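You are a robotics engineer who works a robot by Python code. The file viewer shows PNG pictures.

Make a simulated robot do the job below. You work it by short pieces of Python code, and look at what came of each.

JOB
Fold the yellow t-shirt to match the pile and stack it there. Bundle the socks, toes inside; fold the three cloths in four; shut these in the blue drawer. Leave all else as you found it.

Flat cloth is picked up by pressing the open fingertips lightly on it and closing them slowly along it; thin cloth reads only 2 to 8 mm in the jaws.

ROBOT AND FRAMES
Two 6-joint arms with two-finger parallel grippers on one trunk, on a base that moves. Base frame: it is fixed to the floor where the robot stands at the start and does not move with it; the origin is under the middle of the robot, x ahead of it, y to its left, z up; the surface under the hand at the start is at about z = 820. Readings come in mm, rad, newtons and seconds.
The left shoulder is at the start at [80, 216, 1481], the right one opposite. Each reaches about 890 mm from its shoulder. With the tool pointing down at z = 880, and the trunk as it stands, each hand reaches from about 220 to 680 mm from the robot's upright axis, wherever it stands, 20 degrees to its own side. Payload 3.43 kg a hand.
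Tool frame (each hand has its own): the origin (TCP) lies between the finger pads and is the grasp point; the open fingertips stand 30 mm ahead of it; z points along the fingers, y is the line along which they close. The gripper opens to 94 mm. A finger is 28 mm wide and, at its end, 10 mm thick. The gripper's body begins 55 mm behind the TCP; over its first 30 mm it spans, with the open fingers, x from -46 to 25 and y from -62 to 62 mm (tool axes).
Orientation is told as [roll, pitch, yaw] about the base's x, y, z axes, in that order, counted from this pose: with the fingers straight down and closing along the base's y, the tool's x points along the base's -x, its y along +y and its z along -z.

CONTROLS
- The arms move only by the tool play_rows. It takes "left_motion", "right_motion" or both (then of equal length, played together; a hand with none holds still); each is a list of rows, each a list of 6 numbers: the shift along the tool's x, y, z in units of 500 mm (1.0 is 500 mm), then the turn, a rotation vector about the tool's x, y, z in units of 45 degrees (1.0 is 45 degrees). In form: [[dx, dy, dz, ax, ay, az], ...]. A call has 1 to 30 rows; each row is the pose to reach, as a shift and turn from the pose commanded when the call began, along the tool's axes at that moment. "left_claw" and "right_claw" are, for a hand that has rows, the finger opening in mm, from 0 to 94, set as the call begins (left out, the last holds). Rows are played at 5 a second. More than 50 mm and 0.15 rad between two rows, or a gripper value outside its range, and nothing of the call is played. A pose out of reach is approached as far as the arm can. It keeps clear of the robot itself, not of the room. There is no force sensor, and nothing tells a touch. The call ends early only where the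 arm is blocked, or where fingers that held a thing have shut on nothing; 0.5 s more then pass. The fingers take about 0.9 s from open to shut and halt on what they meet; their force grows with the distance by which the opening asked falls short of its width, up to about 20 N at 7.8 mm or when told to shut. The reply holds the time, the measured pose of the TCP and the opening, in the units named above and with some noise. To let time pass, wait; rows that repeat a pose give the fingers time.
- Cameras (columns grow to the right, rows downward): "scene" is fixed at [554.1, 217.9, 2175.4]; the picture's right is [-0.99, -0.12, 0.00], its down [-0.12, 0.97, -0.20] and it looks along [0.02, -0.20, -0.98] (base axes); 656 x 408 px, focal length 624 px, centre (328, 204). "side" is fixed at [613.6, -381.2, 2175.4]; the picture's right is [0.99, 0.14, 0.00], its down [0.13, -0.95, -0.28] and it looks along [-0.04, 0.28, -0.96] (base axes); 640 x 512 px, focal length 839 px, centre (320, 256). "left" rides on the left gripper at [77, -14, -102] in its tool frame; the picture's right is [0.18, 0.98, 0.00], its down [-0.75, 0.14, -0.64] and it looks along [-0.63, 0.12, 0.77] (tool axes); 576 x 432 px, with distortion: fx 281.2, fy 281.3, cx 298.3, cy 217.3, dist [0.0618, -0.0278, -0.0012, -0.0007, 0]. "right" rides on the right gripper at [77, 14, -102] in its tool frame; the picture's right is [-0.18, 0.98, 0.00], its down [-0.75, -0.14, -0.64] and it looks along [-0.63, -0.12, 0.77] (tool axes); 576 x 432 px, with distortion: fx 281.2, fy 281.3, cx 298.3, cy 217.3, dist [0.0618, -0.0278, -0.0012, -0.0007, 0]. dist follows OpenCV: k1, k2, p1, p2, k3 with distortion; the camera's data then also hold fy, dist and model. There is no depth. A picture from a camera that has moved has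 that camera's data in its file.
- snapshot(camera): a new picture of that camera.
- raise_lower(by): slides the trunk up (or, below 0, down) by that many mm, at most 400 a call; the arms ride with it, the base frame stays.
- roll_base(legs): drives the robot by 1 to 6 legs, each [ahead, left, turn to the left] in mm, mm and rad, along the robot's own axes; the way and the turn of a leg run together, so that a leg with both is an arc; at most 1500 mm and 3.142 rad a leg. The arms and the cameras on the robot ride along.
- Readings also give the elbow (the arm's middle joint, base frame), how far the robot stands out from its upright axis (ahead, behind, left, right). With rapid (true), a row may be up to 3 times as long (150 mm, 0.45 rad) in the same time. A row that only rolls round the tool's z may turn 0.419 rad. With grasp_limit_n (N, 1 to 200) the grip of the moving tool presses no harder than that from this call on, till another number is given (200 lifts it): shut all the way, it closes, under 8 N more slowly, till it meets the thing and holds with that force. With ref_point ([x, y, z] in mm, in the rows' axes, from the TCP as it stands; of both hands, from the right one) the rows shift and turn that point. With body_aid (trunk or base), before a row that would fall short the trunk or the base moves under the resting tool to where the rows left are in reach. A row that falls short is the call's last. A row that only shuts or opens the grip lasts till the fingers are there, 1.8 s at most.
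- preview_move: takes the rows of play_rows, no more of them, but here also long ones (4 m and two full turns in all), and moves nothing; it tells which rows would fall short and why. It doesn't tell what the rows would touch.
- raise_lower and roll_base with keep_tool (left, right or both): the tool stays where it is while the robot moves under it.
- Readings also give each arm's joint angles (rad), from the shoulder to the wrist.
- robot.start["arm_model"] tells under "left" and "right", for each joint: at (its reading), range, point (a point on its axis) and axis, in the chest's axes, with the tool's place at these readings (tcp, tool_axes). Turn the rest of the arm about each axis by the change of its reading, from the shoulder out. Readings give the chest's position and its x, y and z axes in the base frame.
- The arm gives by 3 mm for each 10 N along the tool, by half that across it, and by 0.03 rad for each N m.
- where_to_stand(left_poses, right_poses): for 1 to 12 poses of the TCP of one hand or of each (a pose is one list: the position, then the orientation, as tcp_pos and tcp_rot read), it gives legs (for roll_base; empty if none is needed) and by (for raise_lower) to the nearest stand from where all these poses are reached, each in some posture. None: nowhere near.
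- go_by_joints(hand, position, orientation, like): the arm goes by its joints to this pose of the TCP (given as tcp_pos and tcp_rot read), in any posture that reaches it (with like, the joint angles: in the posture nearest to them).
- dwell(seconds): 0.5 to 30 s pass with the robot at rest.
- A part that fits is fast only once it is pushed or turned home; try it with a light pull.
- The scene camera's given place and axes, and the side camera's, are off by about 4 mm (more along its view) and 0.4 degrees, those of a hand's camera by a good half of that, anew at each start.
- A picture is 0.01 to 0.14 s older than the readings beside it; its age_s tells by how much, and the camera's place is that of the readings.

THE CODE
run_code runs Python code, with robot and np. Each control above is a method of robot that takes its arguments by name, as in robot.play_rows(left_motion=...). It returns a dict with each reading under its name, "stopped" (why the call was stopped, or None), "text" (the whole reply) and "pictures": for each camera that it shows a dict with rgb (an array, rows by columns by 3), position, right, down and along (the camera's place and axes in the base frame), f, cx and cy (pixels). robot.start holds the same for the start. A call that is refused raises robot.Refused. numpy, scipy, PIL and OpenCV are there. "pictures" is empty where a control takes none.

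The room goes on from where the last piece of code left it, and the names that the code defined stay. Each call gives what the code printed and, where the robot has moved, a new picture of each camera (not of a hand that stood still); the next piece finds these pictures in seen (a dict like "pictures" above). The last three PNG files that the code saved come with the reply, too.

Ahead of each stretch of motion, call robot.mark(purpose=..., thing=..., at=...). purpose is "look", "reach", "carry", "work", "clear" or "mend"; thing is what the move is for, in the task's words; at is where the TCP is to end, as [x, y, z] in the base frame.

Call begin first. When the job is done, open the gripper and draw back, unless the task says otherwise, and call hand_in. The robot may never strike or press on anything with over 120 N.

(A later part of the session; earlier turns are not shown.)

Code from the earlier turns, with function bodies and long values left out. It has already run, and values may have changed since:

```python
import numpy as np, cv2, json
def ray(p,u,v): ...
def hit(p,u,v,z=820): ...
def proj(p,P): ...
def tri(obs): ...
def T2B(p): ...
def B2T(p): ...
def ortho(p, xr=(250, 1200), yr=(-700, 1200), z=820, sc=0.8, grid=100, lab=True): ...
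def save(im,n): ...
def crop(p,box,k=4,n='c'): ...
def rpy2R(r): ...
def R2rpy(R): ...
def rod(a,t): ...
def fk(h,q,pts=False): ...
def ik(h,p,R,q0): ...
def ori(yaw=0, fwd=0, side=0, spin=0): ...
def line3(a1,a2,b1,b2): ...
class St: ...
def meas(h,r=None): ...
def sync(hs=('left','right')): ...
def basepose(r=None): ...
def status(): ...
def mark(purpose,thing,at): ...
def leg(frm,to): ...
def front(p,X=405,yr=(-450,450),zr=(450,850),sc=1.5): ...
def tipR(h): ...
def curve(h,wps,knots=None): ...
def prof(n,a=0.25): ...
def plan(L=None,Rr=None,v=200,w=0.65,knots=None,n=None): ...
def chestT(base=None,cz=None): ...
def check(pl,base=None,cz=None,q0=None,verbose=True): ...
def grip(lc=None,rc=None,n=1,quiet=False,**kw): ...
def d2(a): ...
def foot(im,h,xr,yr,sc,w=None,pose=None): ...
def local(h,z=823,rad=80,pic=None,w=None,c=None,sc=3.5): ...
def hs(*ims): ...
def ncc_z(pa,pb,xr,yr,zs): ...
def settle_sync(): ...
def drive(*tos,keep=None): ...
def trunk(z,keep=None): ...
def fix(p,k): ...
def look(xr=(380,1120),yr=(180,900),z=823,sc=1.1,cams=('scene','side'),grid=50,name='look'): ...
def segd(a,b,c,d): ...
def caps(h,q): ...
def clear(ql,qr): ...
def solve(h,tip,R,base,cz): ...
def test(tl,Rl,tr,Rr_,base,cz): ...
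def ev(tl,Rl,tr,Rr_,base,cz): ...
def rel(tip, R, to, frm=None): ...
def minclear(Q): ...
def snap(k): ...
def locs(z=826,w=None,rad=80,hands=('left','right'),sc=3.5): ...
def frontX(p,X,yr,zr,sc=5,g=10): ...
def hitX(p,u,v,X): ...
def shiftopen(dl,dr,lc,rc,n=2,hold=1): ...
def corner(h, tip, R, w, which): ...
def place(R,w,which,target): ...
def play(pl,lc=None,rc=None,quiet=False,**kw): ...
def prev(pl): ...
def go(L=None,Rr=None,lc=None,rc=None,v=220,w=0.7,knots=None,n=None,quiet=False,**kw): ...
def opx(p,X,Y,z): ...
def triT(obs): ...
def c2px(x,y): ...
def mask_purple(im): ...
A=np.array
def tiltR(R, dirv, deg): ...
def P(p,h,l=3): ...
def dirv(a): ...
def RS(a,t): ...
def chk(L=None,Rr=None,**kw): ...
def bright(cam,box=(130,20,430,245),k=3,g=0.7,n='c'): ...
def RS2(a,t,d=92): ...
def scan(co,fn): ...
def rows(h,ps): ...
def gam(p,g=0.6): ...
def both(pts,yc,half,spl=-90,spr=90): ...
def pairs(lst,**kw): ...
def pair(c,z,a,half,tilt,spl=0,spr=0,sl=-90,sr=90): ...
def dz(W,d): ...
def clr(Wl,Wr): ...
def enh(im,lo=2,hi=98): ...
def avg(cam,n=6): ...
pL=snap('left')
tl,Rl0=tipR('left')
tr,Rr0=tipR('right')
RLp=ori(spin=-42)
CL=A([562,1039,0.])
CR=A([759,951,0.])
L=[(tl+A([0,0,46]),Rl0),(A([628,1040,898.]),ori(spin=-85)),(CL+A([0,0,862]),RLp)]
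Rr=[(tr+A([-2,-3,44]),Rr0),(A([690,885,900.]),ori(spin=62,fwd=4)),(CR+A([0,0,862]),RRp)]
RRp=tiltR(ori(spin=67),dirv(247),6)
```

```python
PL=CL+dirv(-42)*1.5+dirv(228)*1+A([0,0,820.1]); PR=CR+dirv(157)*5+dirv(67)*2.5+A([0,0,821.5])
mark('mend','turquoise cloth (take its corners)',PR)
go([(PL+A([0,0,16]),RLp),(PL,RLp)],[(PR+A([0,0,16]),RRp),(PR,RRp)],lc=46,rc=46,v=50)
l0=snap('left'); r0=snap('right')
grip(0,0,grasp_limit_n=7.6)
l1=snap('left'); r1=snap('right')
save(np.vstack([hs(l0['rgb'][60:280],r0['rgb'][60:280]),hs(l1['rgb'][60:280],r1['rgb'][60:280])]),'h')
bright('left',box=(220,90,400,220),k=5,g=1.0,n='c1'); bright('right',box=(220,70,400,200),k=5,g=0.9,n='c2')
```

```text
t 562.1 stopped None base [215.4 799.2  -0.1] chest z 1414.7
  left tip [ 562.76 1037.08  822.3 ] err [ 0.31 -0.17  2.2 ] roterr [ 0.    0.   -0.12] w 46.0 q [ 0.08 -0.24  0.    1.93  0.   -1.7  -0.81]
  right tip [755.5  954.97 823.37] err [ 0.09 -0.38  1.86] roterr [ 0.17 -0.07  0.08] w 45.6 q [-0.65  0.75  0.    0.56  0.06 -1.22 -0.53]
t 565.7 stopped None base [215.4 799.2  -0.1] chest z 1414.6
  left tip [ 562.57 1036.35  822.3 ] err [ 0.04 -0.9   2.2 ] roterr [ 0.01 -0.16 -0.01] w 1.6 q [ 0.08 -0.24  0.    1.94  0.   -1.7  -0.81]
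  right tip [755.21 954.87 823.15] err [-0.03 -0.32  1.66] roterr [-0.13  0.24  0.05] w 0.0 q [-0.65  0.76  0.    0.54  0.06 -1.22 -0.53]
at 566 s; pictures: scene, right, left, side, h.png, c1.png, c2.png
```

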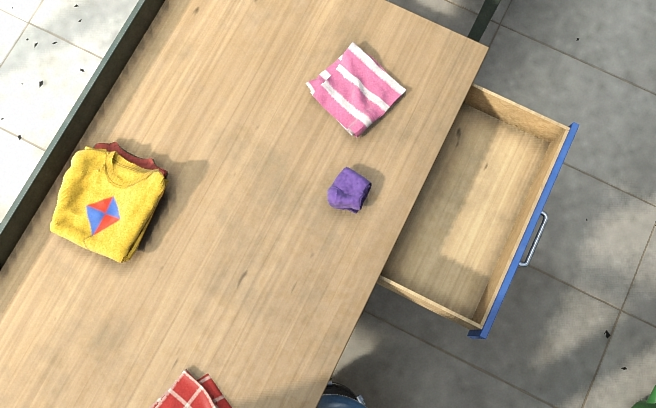

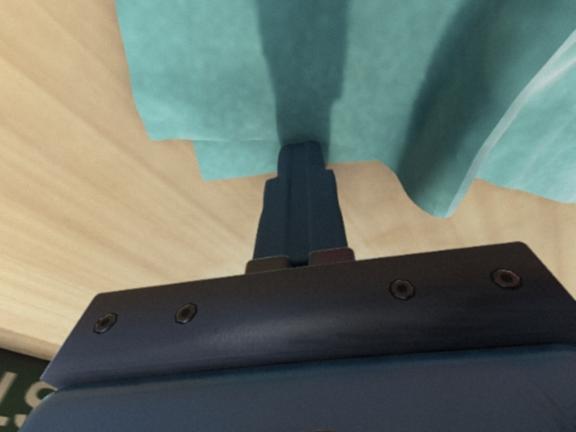

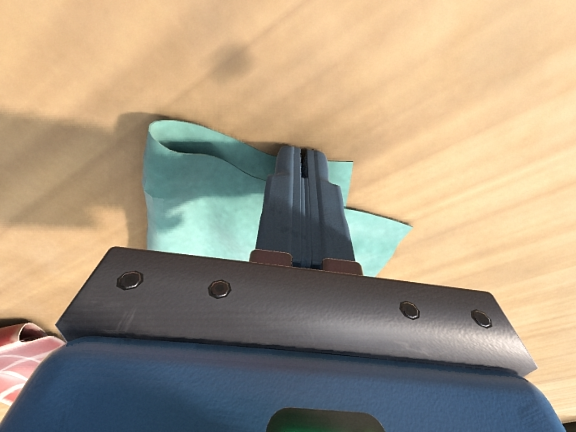

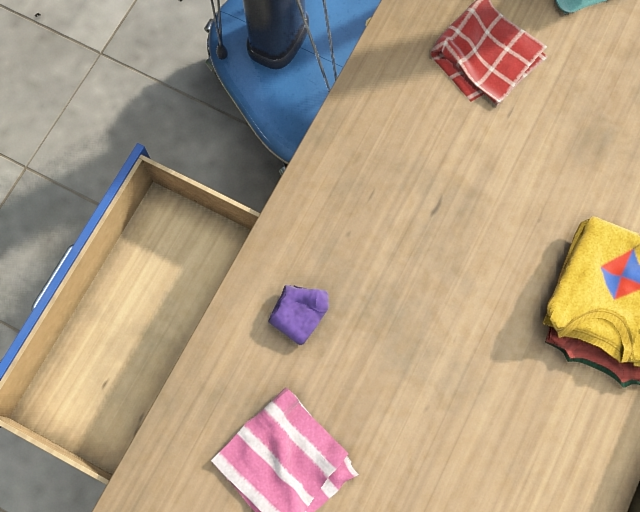

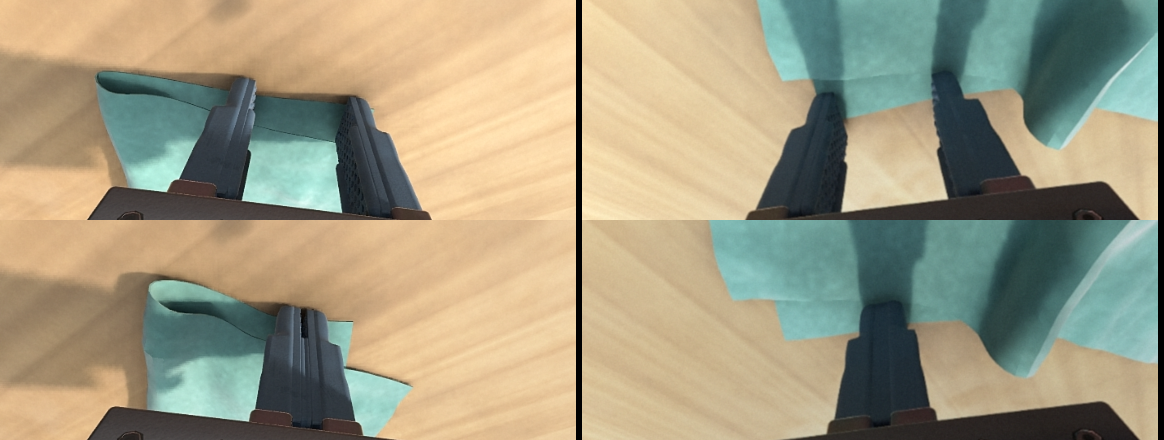

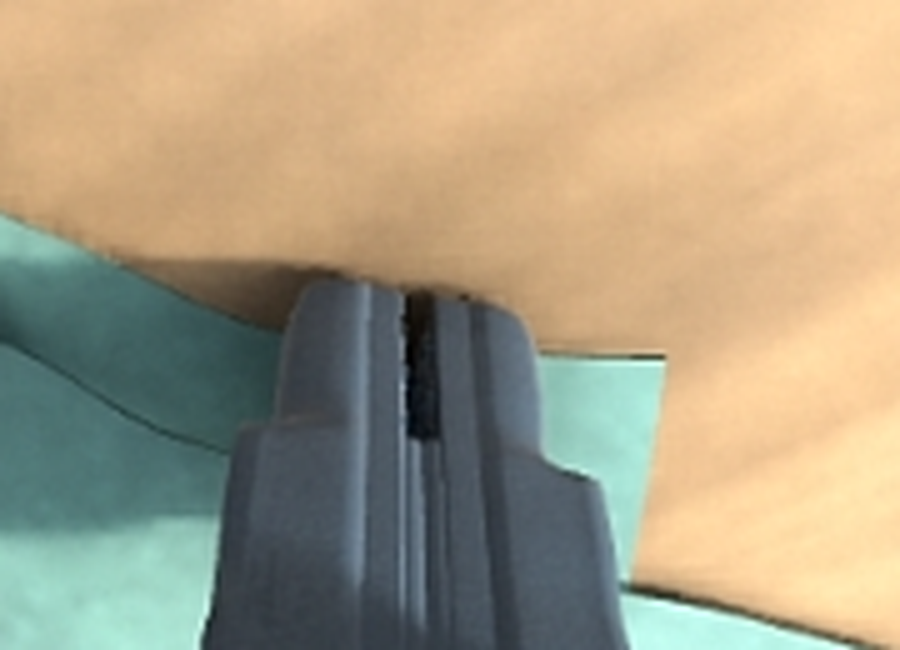

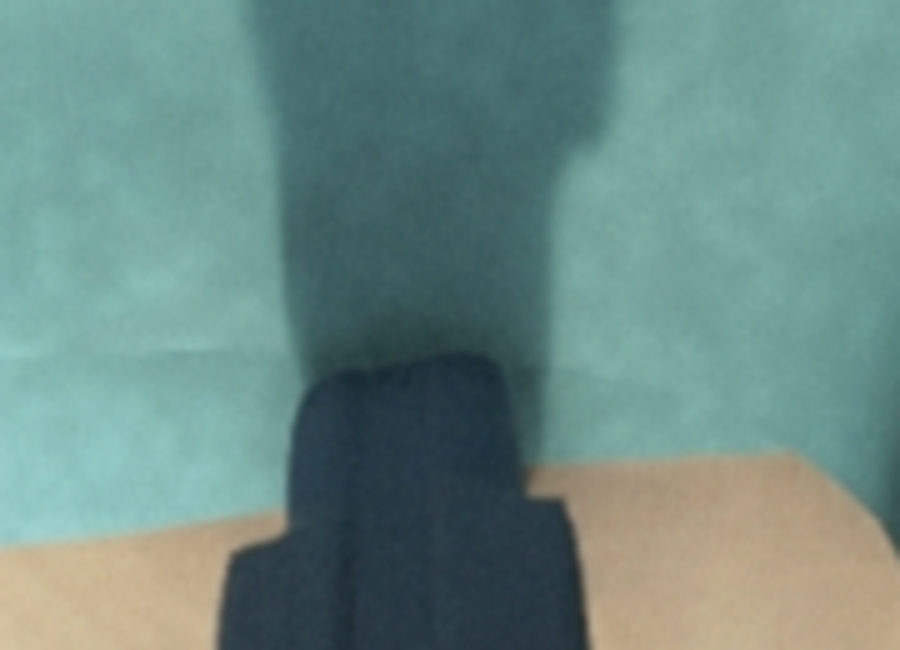

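```python
locs(z=822,rad=70,sc=4.5)
pR=snap('right'); tr,_=tipR('right')
for nm,u,v in (('B2',201,180),('B2 end',193,141),('T2',152,140),('edge mid',277,172),('top edge',277,142),('edge r',326,163),('top r',328,144),('tipL',279,147),('tipR',320,142)):
    p=B2T(hit(pR,u,v,822)); d=p-tr; print(nm,np.round(p),'u',round(d@dirv(-23),1),'e',round(d@dirv(67),1))
```

```text
B2 [803. 932. 822.] u 52.5 e -2.9
B2 end [788. 913. 822.] u 46.1 e -25.9
T2 [803. 902. 822.] u 64.9 e -29.9
edge mid [765. 951. 822.] u 10.5 e -0.1
top edge [754. 936. 822.] u 6.2 e -17.7
edge r [740. 961. 822.] u -16.2 e -0.7
top r [734. 952. 822.] u -18.4 e -11.7
tipL [755. 939. 822.] u 5.9 e -14.8
tipR [737. 948. 822.] u -14.6 e -13.6
at 566 s; pictures: loc.png
```

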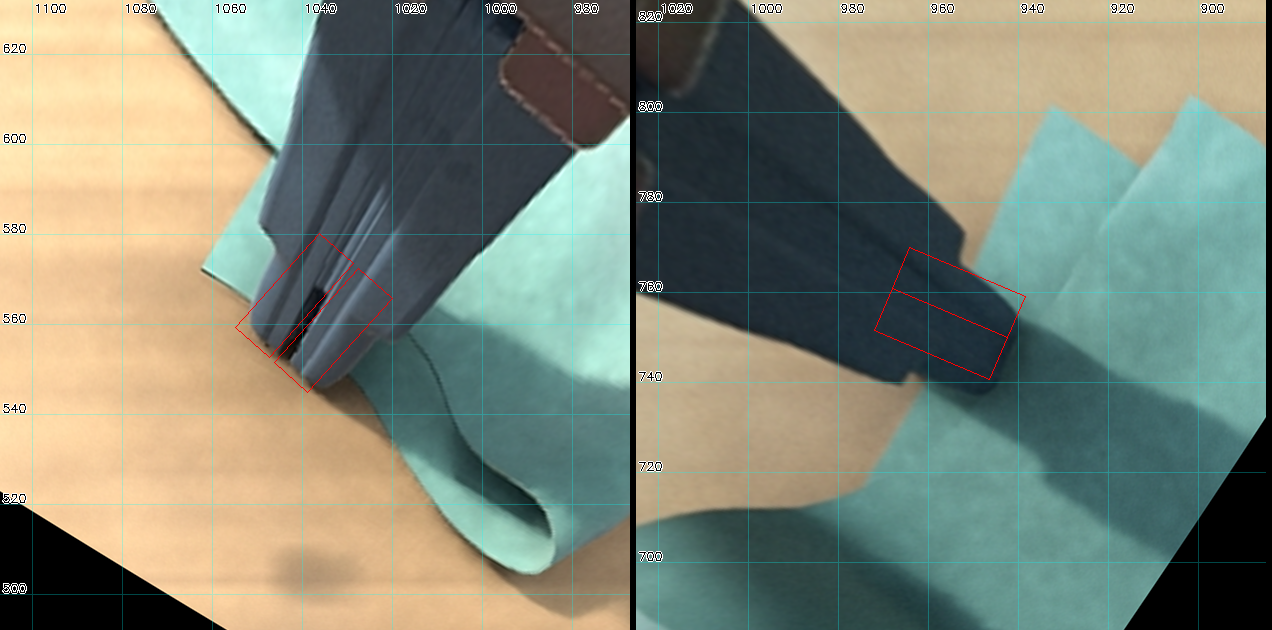

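```python
PR2=PR+dirv(-23)*26.5+dirv(67)*1.5
mark('mend','turquoise cloth (take its corner)',PR2)
go(None,[(PR+dirv(-23)*3+A([0,0,9]),RRp),(PR+dirv(-23)*16+A([0,0,14]),RRp)],n=2,quiet=True)
go(None,[(PR2+A([0,0,12]),RRp),(PR2+A([0,0,-0.3]),RRp)],rc=40,n=6,grasp_limit_n=200)
r0=snap('right')
grip(None,0,grasp_limit_n=7.6)
r1=snap('right')
crop(r0,(180,80,420,220),4,'c1'); crop(r1,(180,80,420,220),4,'c2')
```

```text
right hand would fall short: row 5, 6 (row 5: the arm is stretched; short by 4.0 mm and 0.0 rad; the last pose is in reach with the trunk moved by -150.0 mm; with body_aid the robot looks for a place from which the rows are in reach)
right n 6 maxerr 2.2 bad [5] 
   qmin [-0.63  0.79  0.    0.22  0.06 -1.23 -0.58] qmax [-0.62  0.92  0.    0.53  0.06 -1.04 -0.56] maxstep 0.14
Traceback (most recent call last):
  File "code251", line 4, in <module>
    go(None,[(PR2+A([0,0,12]),RRp),(PR2+A([0,0,-0.3]),RRp)],rc=40,n=6,grasp_limit_n=200)
    ~~^^^^^^^^^^^^^^^^^^^^^^^^^^^^^^^^^^^^^^^^^^^^^^^^^^^^^^^^^^^^^^^^^^^^^^^^^^^^^^^^^^
  File "code57", line 25, in go
    check(pl); raise Exception('not reachable')
               ^^^^^^^^^^^^^^^^^^^^^^^^^^^^^^^^
Exception: not reachable
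at 567 s; pictures: scene, right, side
```

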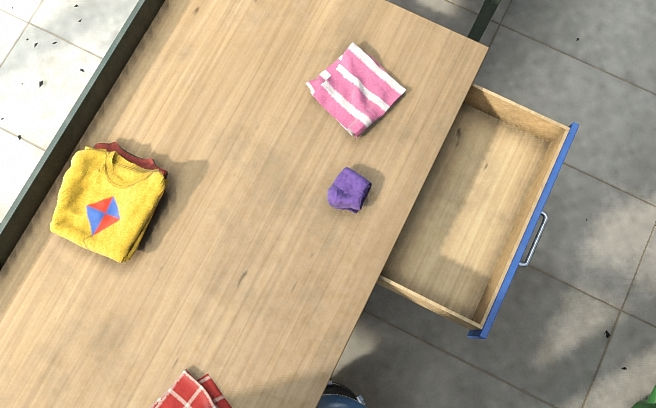

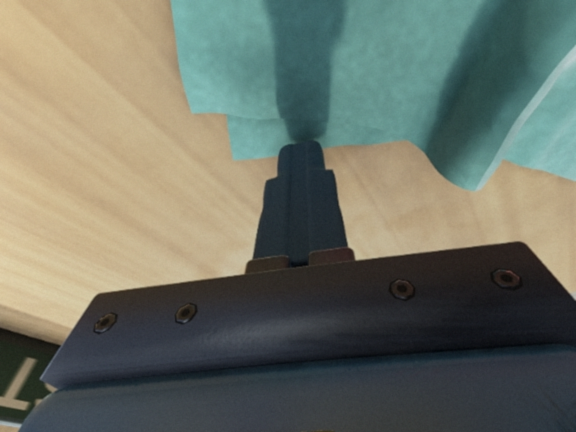

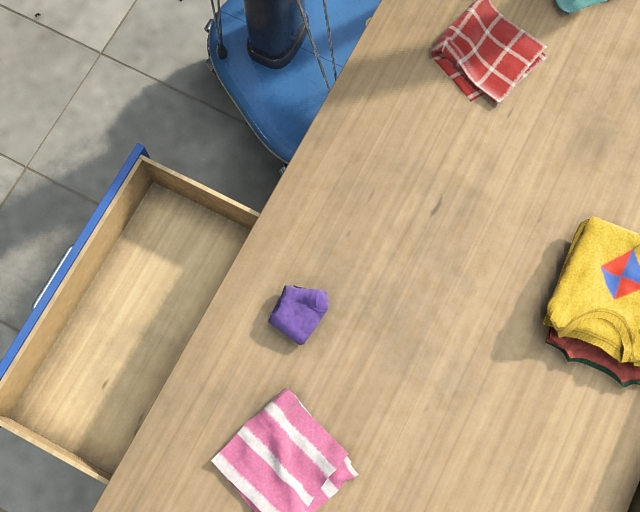

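```python
RRp=tiltR(ori(spin=67),dirv(247),12)
PR2=A([PR2[0],PR2[1],822.7])
print(solve('right',PR2,RRp,basepose(),1414.5))
go(None,[(PR2+A([0,0,12]),RRp),(PR2,RRp)],rc=40,n=6,grasp_limit_n=200)
r0=snap('right')
crop(r0,(180,80,420,220),4,'c1')
```

```text
(array([-0.6 ,  0.71,  0.  ,  0.61,  0.12, -1.15, -0.61]), np.float64(6.587743508561045e-12))
t 569.0 stopped None base [215.4 799.2  -0.1] chest z 1414.6
  left tip [ 562.69 1036.22  822.2 ] err [ 0.07 -1.    2.1 ] roterr [-0.06 -0.33  0.11] w 2.0 q [ 0.08 -0.24  0.    1.94  0.   -1.69 -0.81]
  right tip [780.85 946.31 824.15] err [0.57 0.02 1.46] roterr [0.02 0.11 0.11] w 40.0 q [-0.59  0.73  0.    0.59  0.13 -1.15 -0.62]
at 569 s; pictures: scene, right, side, c1.png
```

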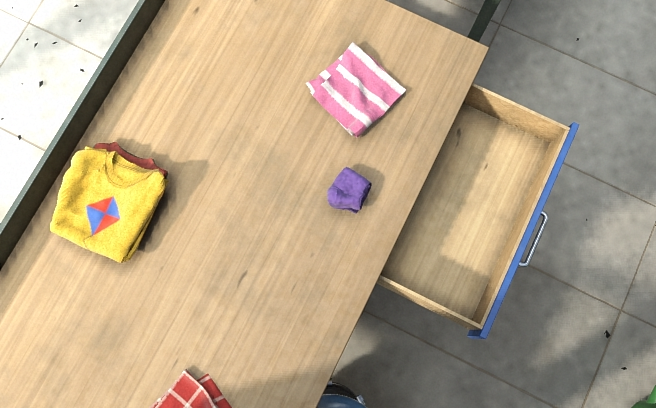

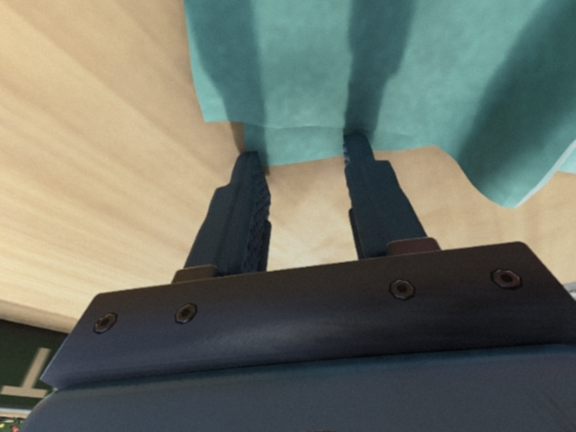

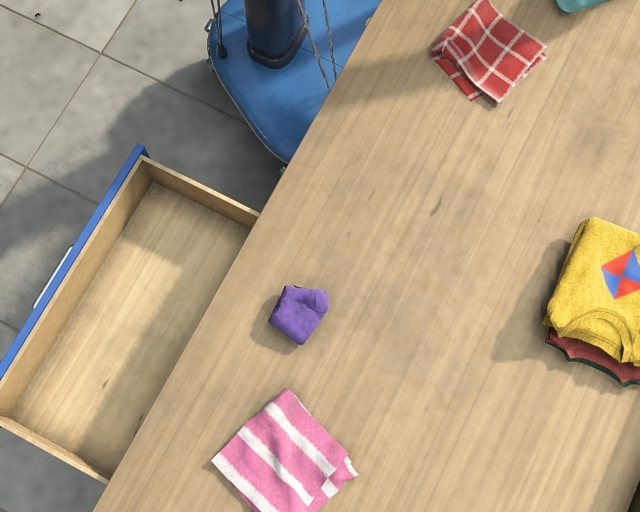

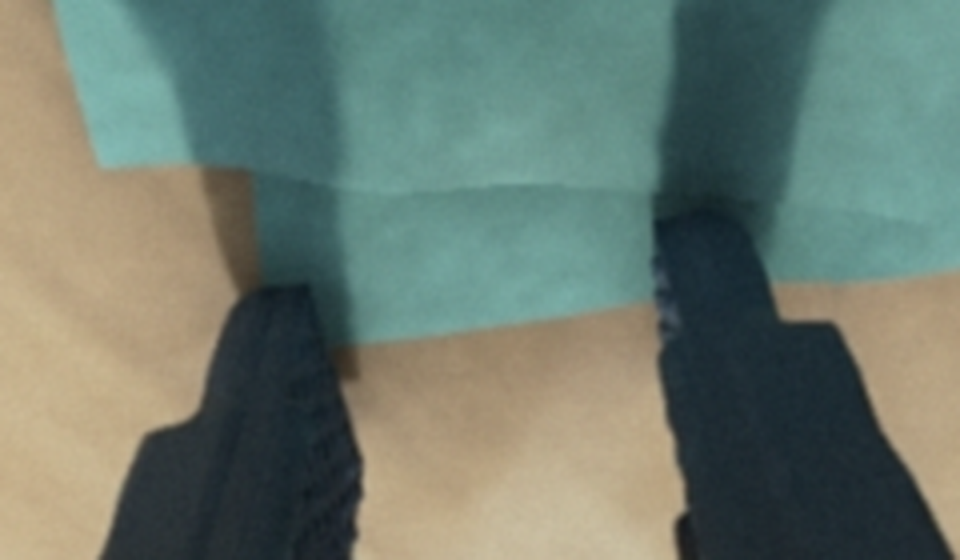

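```python
grip(None,0,grasp_limit_n=7.6)
r1=snap('right'); crop(r1,(180,80,420,220),4,'c2')
save(hs(snap('left')['rgb'],snap('right')['rgb']),'h')
```

```text
t 571.5 stopped None base [215.4 799.2  -0.1] chest z 1414.6
  left tip [ 562.67 1036.2   822.2 ] err [ 0.07 -1.    2.1 ] roterr [-0.11 -0.29  0.11] w 2.0 q [ 0.08 -0.24  0.    1.94  0.   -1.69 -0.81]
  right tip [780.96 946.72 824.28] err [0.43 0.4  1.56] roterr [ 0.08 -0.34  0.02] w 2.0 q [-0.6   0.72  0.    0.61  0.12 -1.15 -0.61]
at 572 s; pictures: scene, right, side, c2.png, h.png
```

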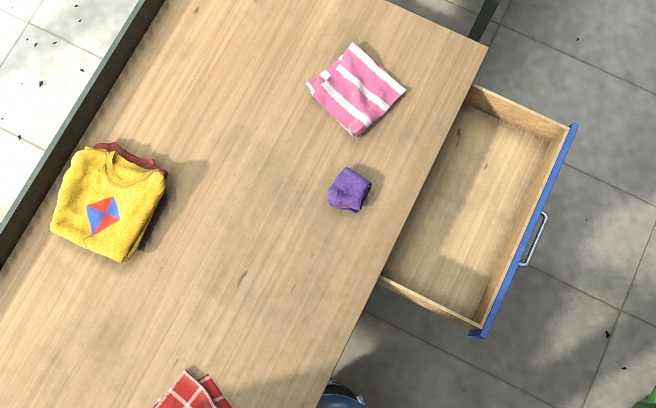

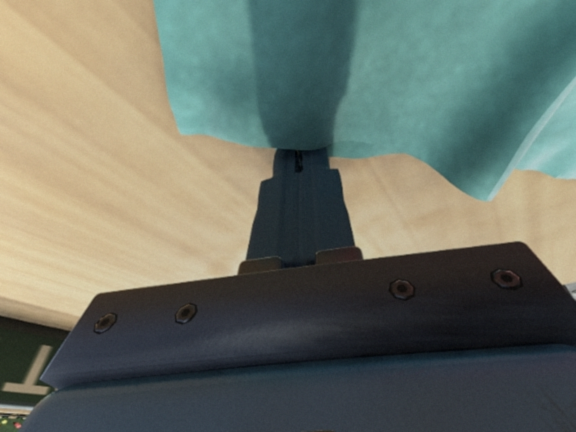

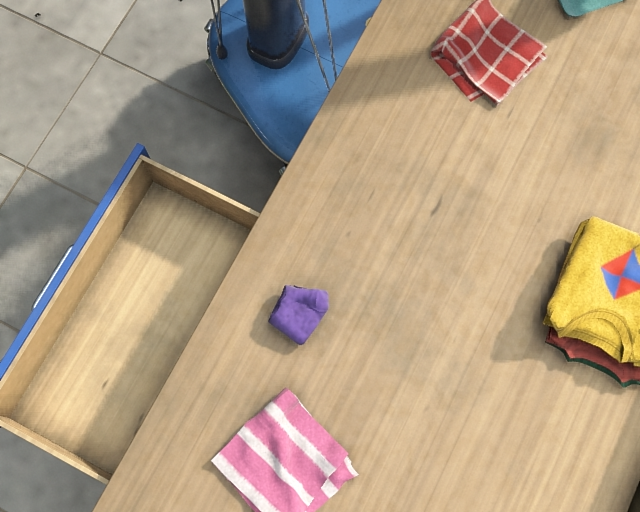

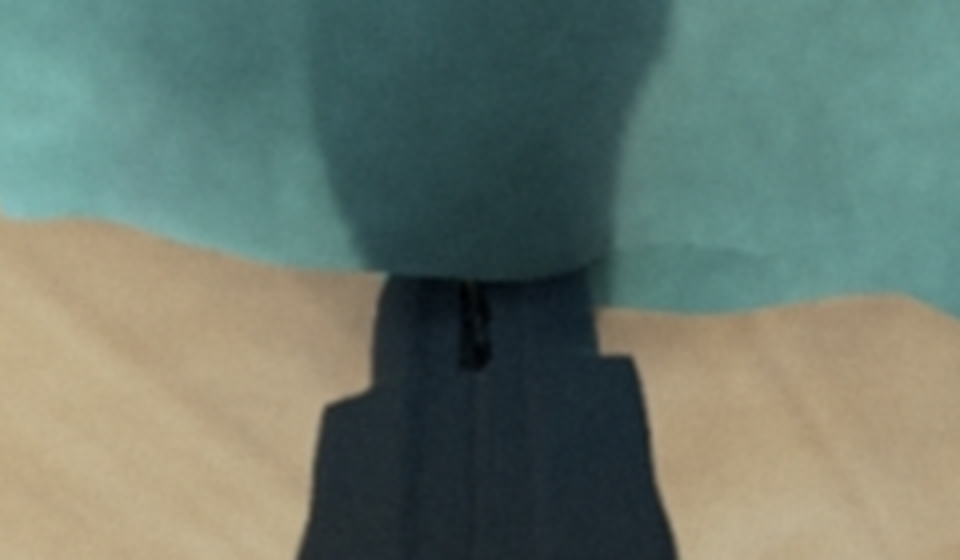

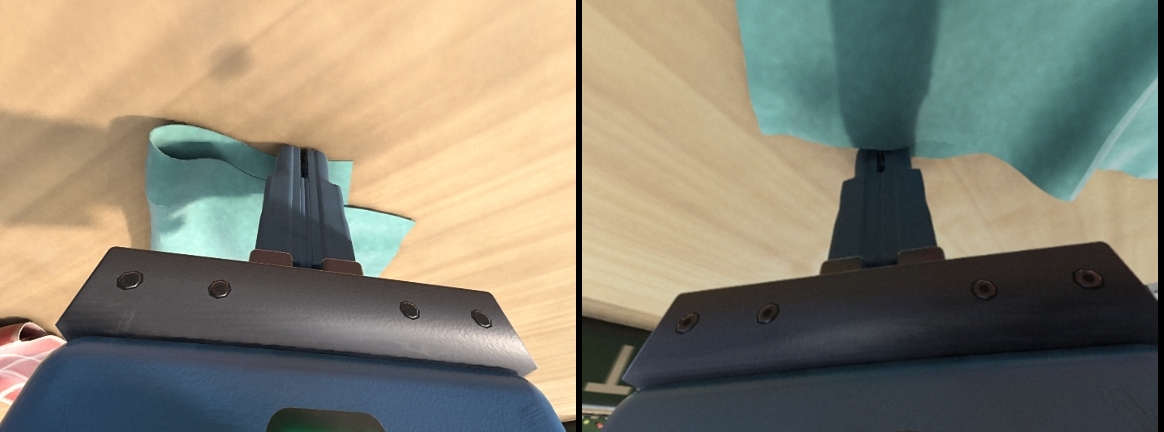

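```python
tl,Rl0=tipR('left'); tr,Rr0=tipR('right')
L=[(tl+A([3,4,40]),Rl0),(A([625,1085,965.]),ori(spin=-55,fwd=12))]
Rr=[(tr+A([0,0,38]),Rr0),(A([815,935,965.]),ori(spin=52,fwd=18,side=4))]
assert chk(L,Rr,v=130)
mark('mend','turquoise cloth (spread it)',Rr[-1][0])
go(L,Rr,lc=0,rc=0,v=120,grasp_limit_n=200)
save(hs(snap('left')['rgb'],snap('right')['rgb']),'h')
```

```text
left n 8 maxerr 0.0 bad [] 
   qmin [ 0.09 -0.24  0.    1.97 -0.   -1.95 -1.18] qmax [ 0.25 -0.09  0.    2.25  0.05 -1.73 -0.82] maxstep 0.07
right n 8 maxerr 0.0 bad [] 
   qmin [-0.64  0.6   0.    0.69 -0.13 -1.53 -0.6 ] qmax [-0.6   0.69  0.    1.2   0.12 -1.2  -0.27] maxstep 0.13
True (3, (np.float64(98.08060338218294), 'body', 'body'))
t 573.9 stopped None base [215.4 799.2  -0.1] chest z 1414.5
  left tip [ 625.83 1084.35  965.75] err [ 0.87 -0.66  0.76] roterr [-0.02  0.08  0.17] w 1.6 q [ 0.24 -0.08  0.    2.24  0.05 -1.96 -1.17]
  right tip [816.38 934.83 964.56] err [ 1.3  -0.15 -0.46] roterr [-0.08 -0.17  0.09] w 2.0 q [-0.64  0.63  0.    1.19 -0.13 -1.53 -0.27]
at 574 s; pictures: scene, right, left, side, h.png
```

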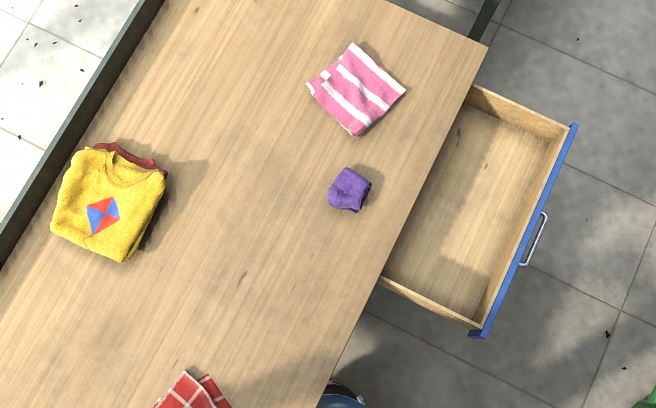

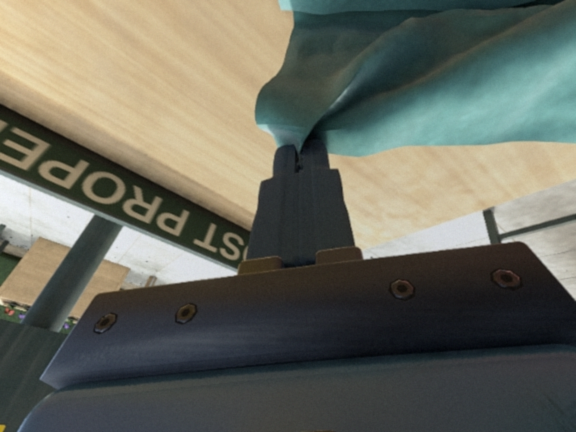

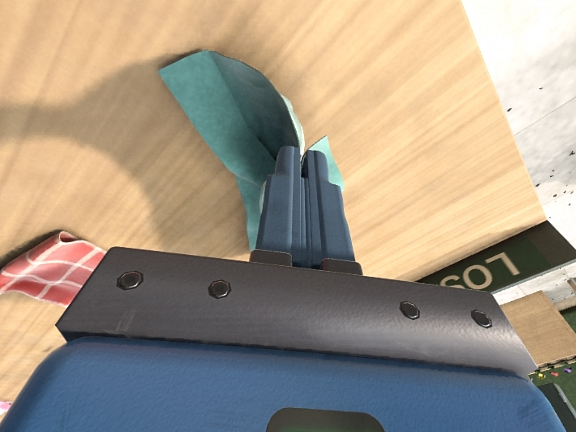

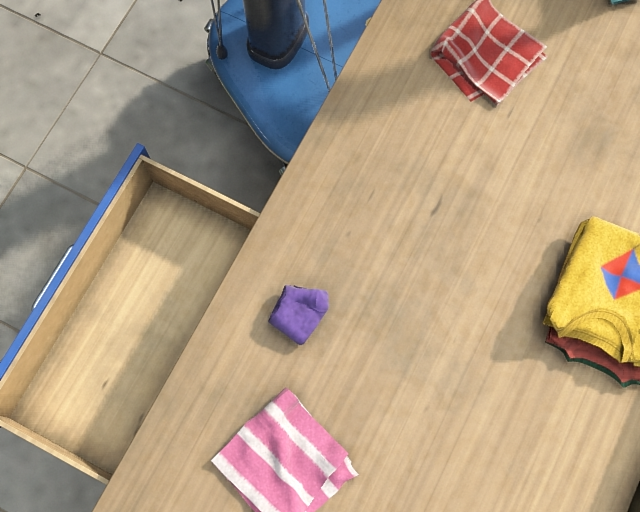

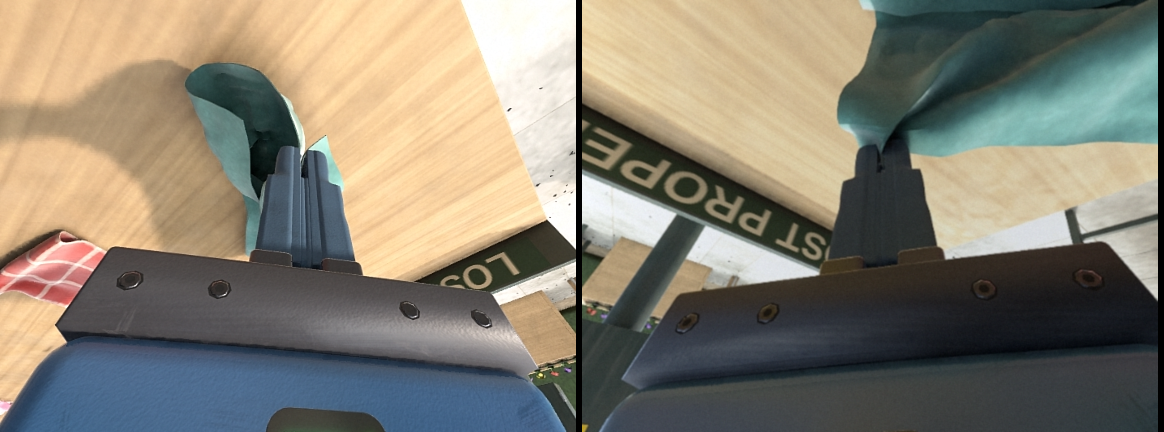

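```python
L=[(A([730,1120,1075.]),ori(spin=-75,fwd=27)),(A([850,1133,1160.]),ori(spin=-95,fwd=35))]
Rr=[(A([838,900,1075.]),ori(spin=26,fwd=28)),(A([850,885,1160.]),ori(spin=2,fwd=35))]
pl=plan(L,Rr,v=160)
print([round(float(np.linalg.norm((a_[0]+30*a_[1][:,2])-(b_[0]+30*b_[1][:,2])))) for a_,b_ in zip(pl['left'],pl['right'])])
assert chk(L,Rr,v=160)
mark('mend','turquoise cloth (spread it)',Rr[-1][0])
go(L,Rr,v=160)
save(hs(snap('left')['rgb'],snap('right')['rgb']),'h')
```

```text
[242, 243, 244, 245, 245, 244, 244, 245, 246, 247, 248]
left n 11 maxerr 0.0 bad [] 
   qmin [ 0.25 -0.07  0.    1.96  0.06 -1.99 -1.83] qmax [ 0.31  0.53  0.    2.27  0.17 -1.9  -1.21] maxstep 0.08
right n 11 maxerr 0.0 bad [] 
   qmin [-0.64  0.62  0.    1.23 -0.35 -1.8  -0.24] qmax [-0.62  0.7   0.    1.63 -0.14 -1.55  0.41] maxstep 0.08
True (0, (np.float64(107.03061707323894), 'body', 'body'))
t 577.2 stopped None base [215.4 799.2  -0.1] chest z 1414.5
  left tip [ 850.03 1132.48 1161.11] err [-0.09 -0.54  1.03] roterr [ 0.04 -0.29 -0.  ] w 1.6 q [ 0.27  0.53  0.    1.96  0.16 -1.9  -1.83]
  right tip [ 850.77  885.55 1159.37] err [ 0.85  0.6  -0.57] roterr [ 0.01  0.2  -0.2 ] w 2.0 q [-0.62  0.7   0.    1.62 -0.35 -1.8   0.41]
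at 578 s; pictures: scene, right, left, side, h.png
```

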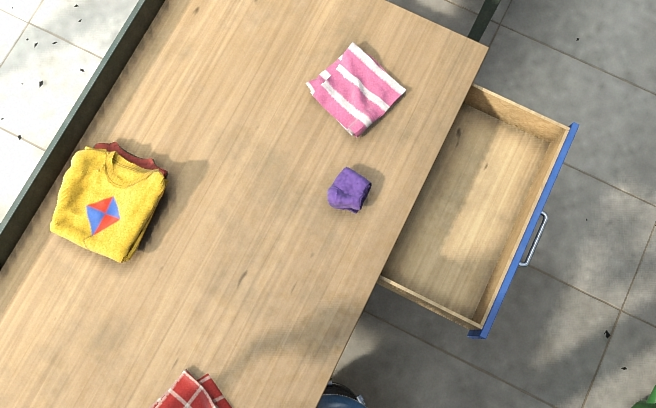

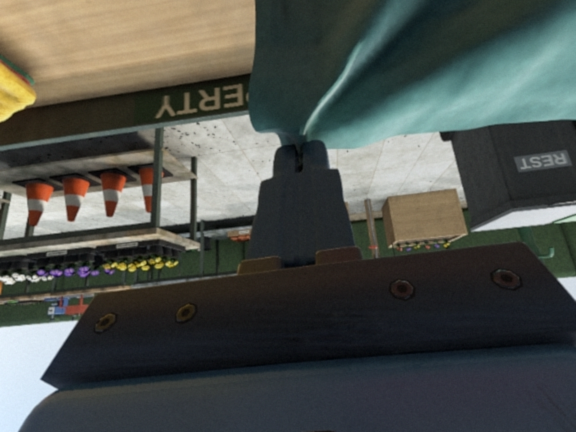

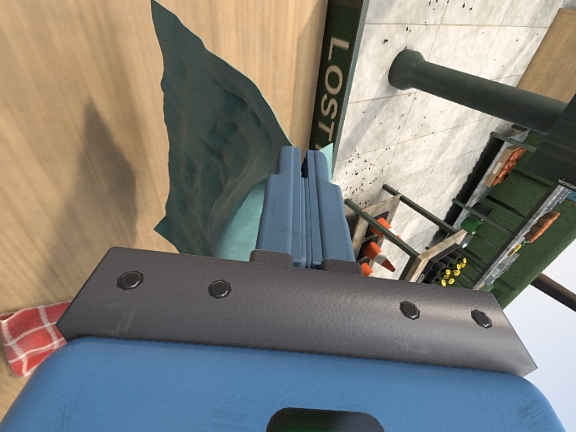

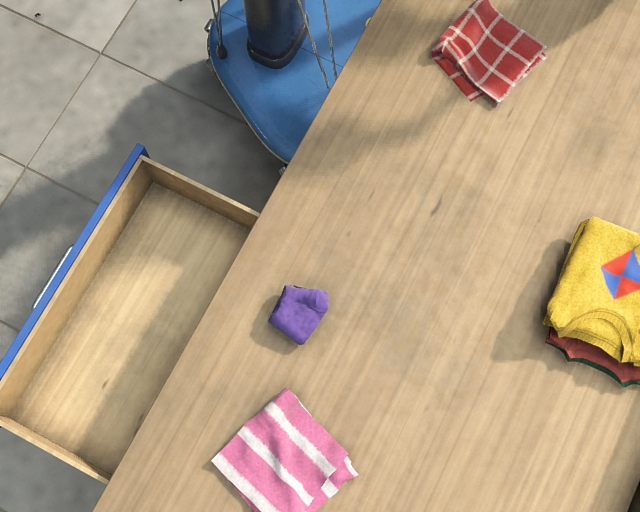

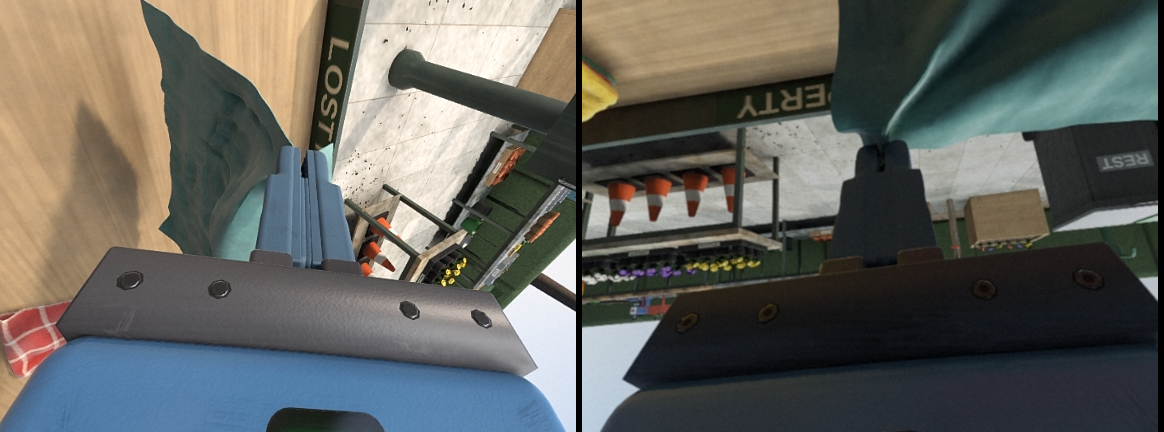

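```python
yl,yr=1133,883
L=[(A([866,yl,1125.]),ori(spin=-95,fwd=34)),(A([838,yl,1085.]),ori(spin=-94,fwd=31)),(A([712,yl,958.]),ori(spin=-92,fwd=21)),(A([622,yl,872.]),ori(spin=-90,fwd=17)),(A([592,yl,836.]),ori(spin=-90,fwd=16))]
Rr=[(A([866,yr,1140.]),ori(spin=2,fwd=34)),(A([834,yr,1100.]),ori(spin=2,fwd=32)),(A([700,yr,968.]),ori(spin=2,fwd=22)),(A([608,yr,876.]),ori(spin=2,fwd=16)),(A([578,yr,840.]),ori(spin=2,fwd=13))]
assert chk(L,Rr,v=150)
mark('mend','turquoise cloth (spread it)',Rr[-1][0])
go(L,Rr,v=150)
save(hs(snap('left')['rgb'],snap('right')['rgb']),'h')
save(hs(ortho(snap('left'),(540,940),(820,1220),822,1.5,20),ortho(snap('right'),(540,940),(820,1220),822,1.5,20)),'o')
```

```text
left n 18 maxerr 0.0 bad [] 
   qmin [ 0.26 -0.27  0.    1.86  0.12 -1.87 -2.04] qmax [ 0.47  0.53  0.    2.04  0.16 -1.46 -1.83] maxstep 0.06
right n 18 maxerr 0.0 bad [] 
   qmin [-0.92  0.06  0.    1.55 -0.34 -1.77  0.42] qmax [-0.6   0.7   0.    1.76 -0.18 -1.59  0.86] maxstep 0.06
True (0, (np.float64(119.84777393057834), 'body', 'body'))
t 582.4 stopped None base [215.4 799.2  -0.1] chest z 1414.5
  left tip [ 592.12 1132.19  835.89] err [ 0.01 -0.94 -0.14] roterr [ 0.23 -0.21  0.09] w 1.6 q [ 0.46 -0.27  0.    1.97  0.12 -1.45 -2.03]
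  right tip [578.42 883.23 839.26] err [ 0.47  0.2  -0.73] roterr [0.06 0.1  0.07] w 2.0 q [-0.91  0.06  0.    1.67 -0.18 -1.59  0.86]
at 582 s; pictures: scene, right, left, side, h.png, o.png
```

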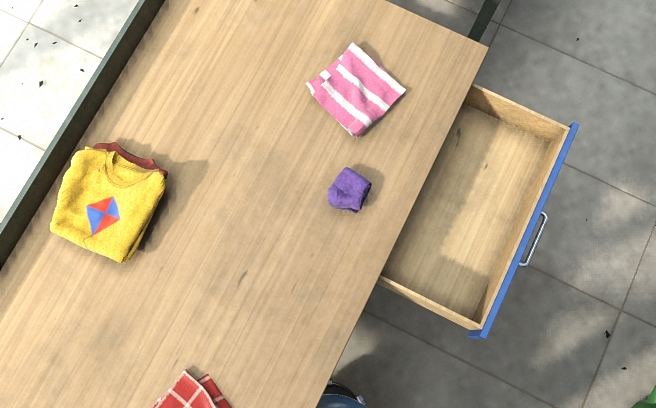

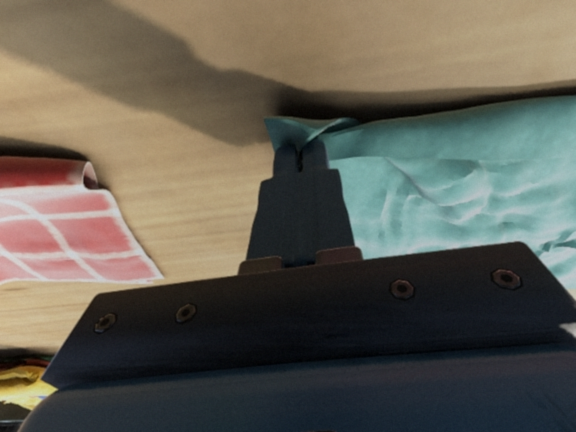

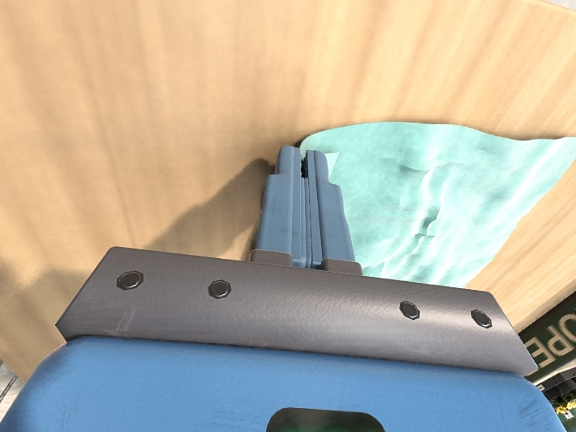

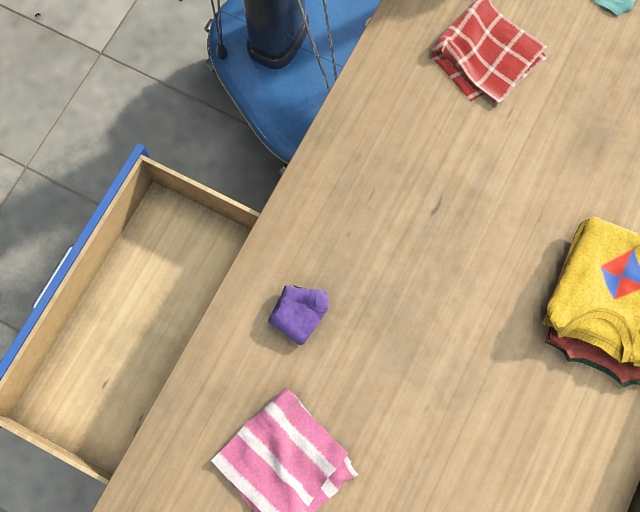

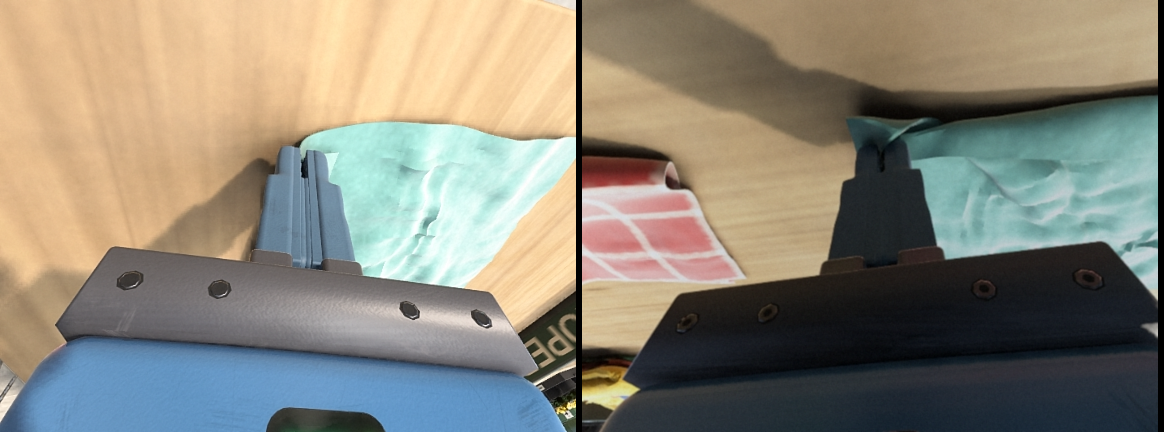

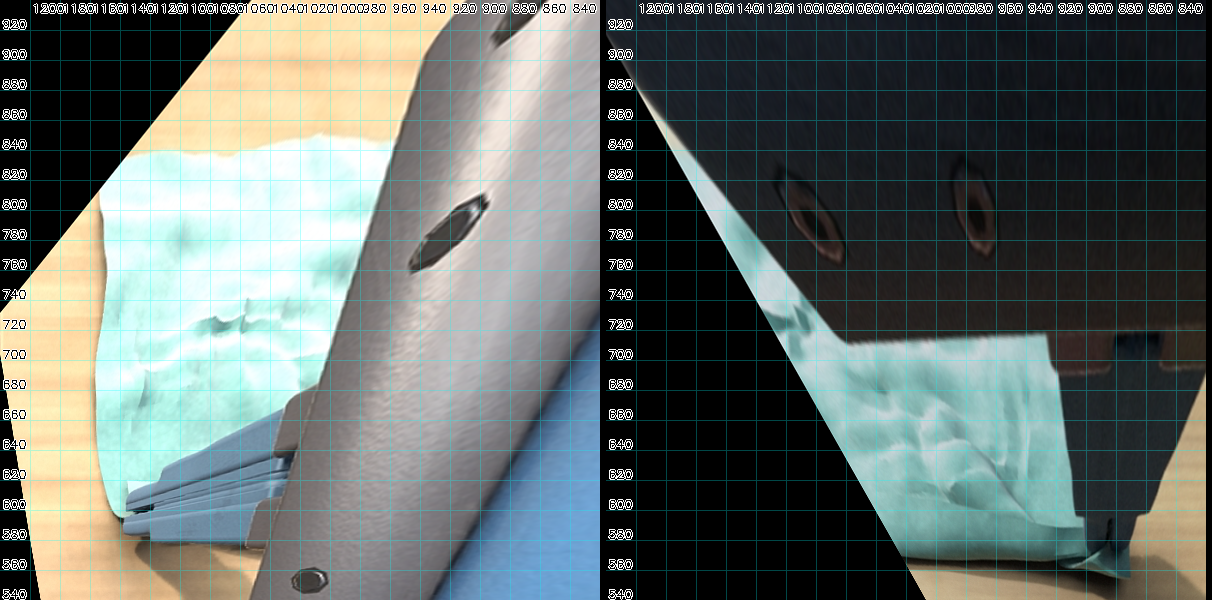

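```python
tl,Rl0=tipR('left'); tr,Rr0=tipR('right')
Hl,Hr=pair((680,1000),868,0,136,0)
L=[(tl+A([-8,0,36]),Rl0),(A([625,1135,900.]),ori(spin=-90,fwd=8)),Hl]
Rr=[(tr+A([-6,0,36]),Rr0),(A([615,872,900.]),ori(spin=42,fwd=7)),Hr]
assert chk(L,Rr,v=170)
mark('mend','turquoise cloth (let go, spread)',Rr[0][0])
grip(30,30,quiet=True)
mark('reach','turquoise cloth',Hr[0])
go(L,Rr,v=170,w=0.72)
locs(z=822,rad=200,sc=1.6,w=48)
save(hs(snap('left')['rgb'],snap('right')['rgb']),'h')
```

```text
left n 16 maxerr 0.0 bad [] 
   qmin [ 0.31 -0.28  0.    1.68 -0.   -1.85 -2.05] qmax [ 0.49  0.14  0.    2.1   0.13 -1.47 -1.88] maxstep 0.07
right n 16 maxerr 0.0 bad [] 
   qmin [-0.93  0.06  0.    1.4  -0.18 -1.82 -0.94] qmax [-0.63  0.34  0.    1.8   0.   -1.63  0.86] maxstep 0.15
True (1, (np.float64(120.16506130774806), 'fore', 'cam'))
t 586.6 stopped None base [215.4 799.2  -0.1] chest z 1414.5
  left tip [ 680.25 1135.47  868.3 ] err [ 0.19 -0.68  0.3 ] roterr [ 0.29 -0.11  0.09] w 29.6 q [ 0.3   0.14  0.    1.68 -0.   -1.82 -1.87]
  right tip [680.64 864.   867.3 ] err [ 0.58 -0.   -0.7 ] roterr [ 0.   -0.11  0.17] w 30.0 q [-0.63  0.35  0.    1.39 -0.   -1.74 -0.95]
at 587 s; pictures: scene, right, left, side, loc.png, h.png
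```

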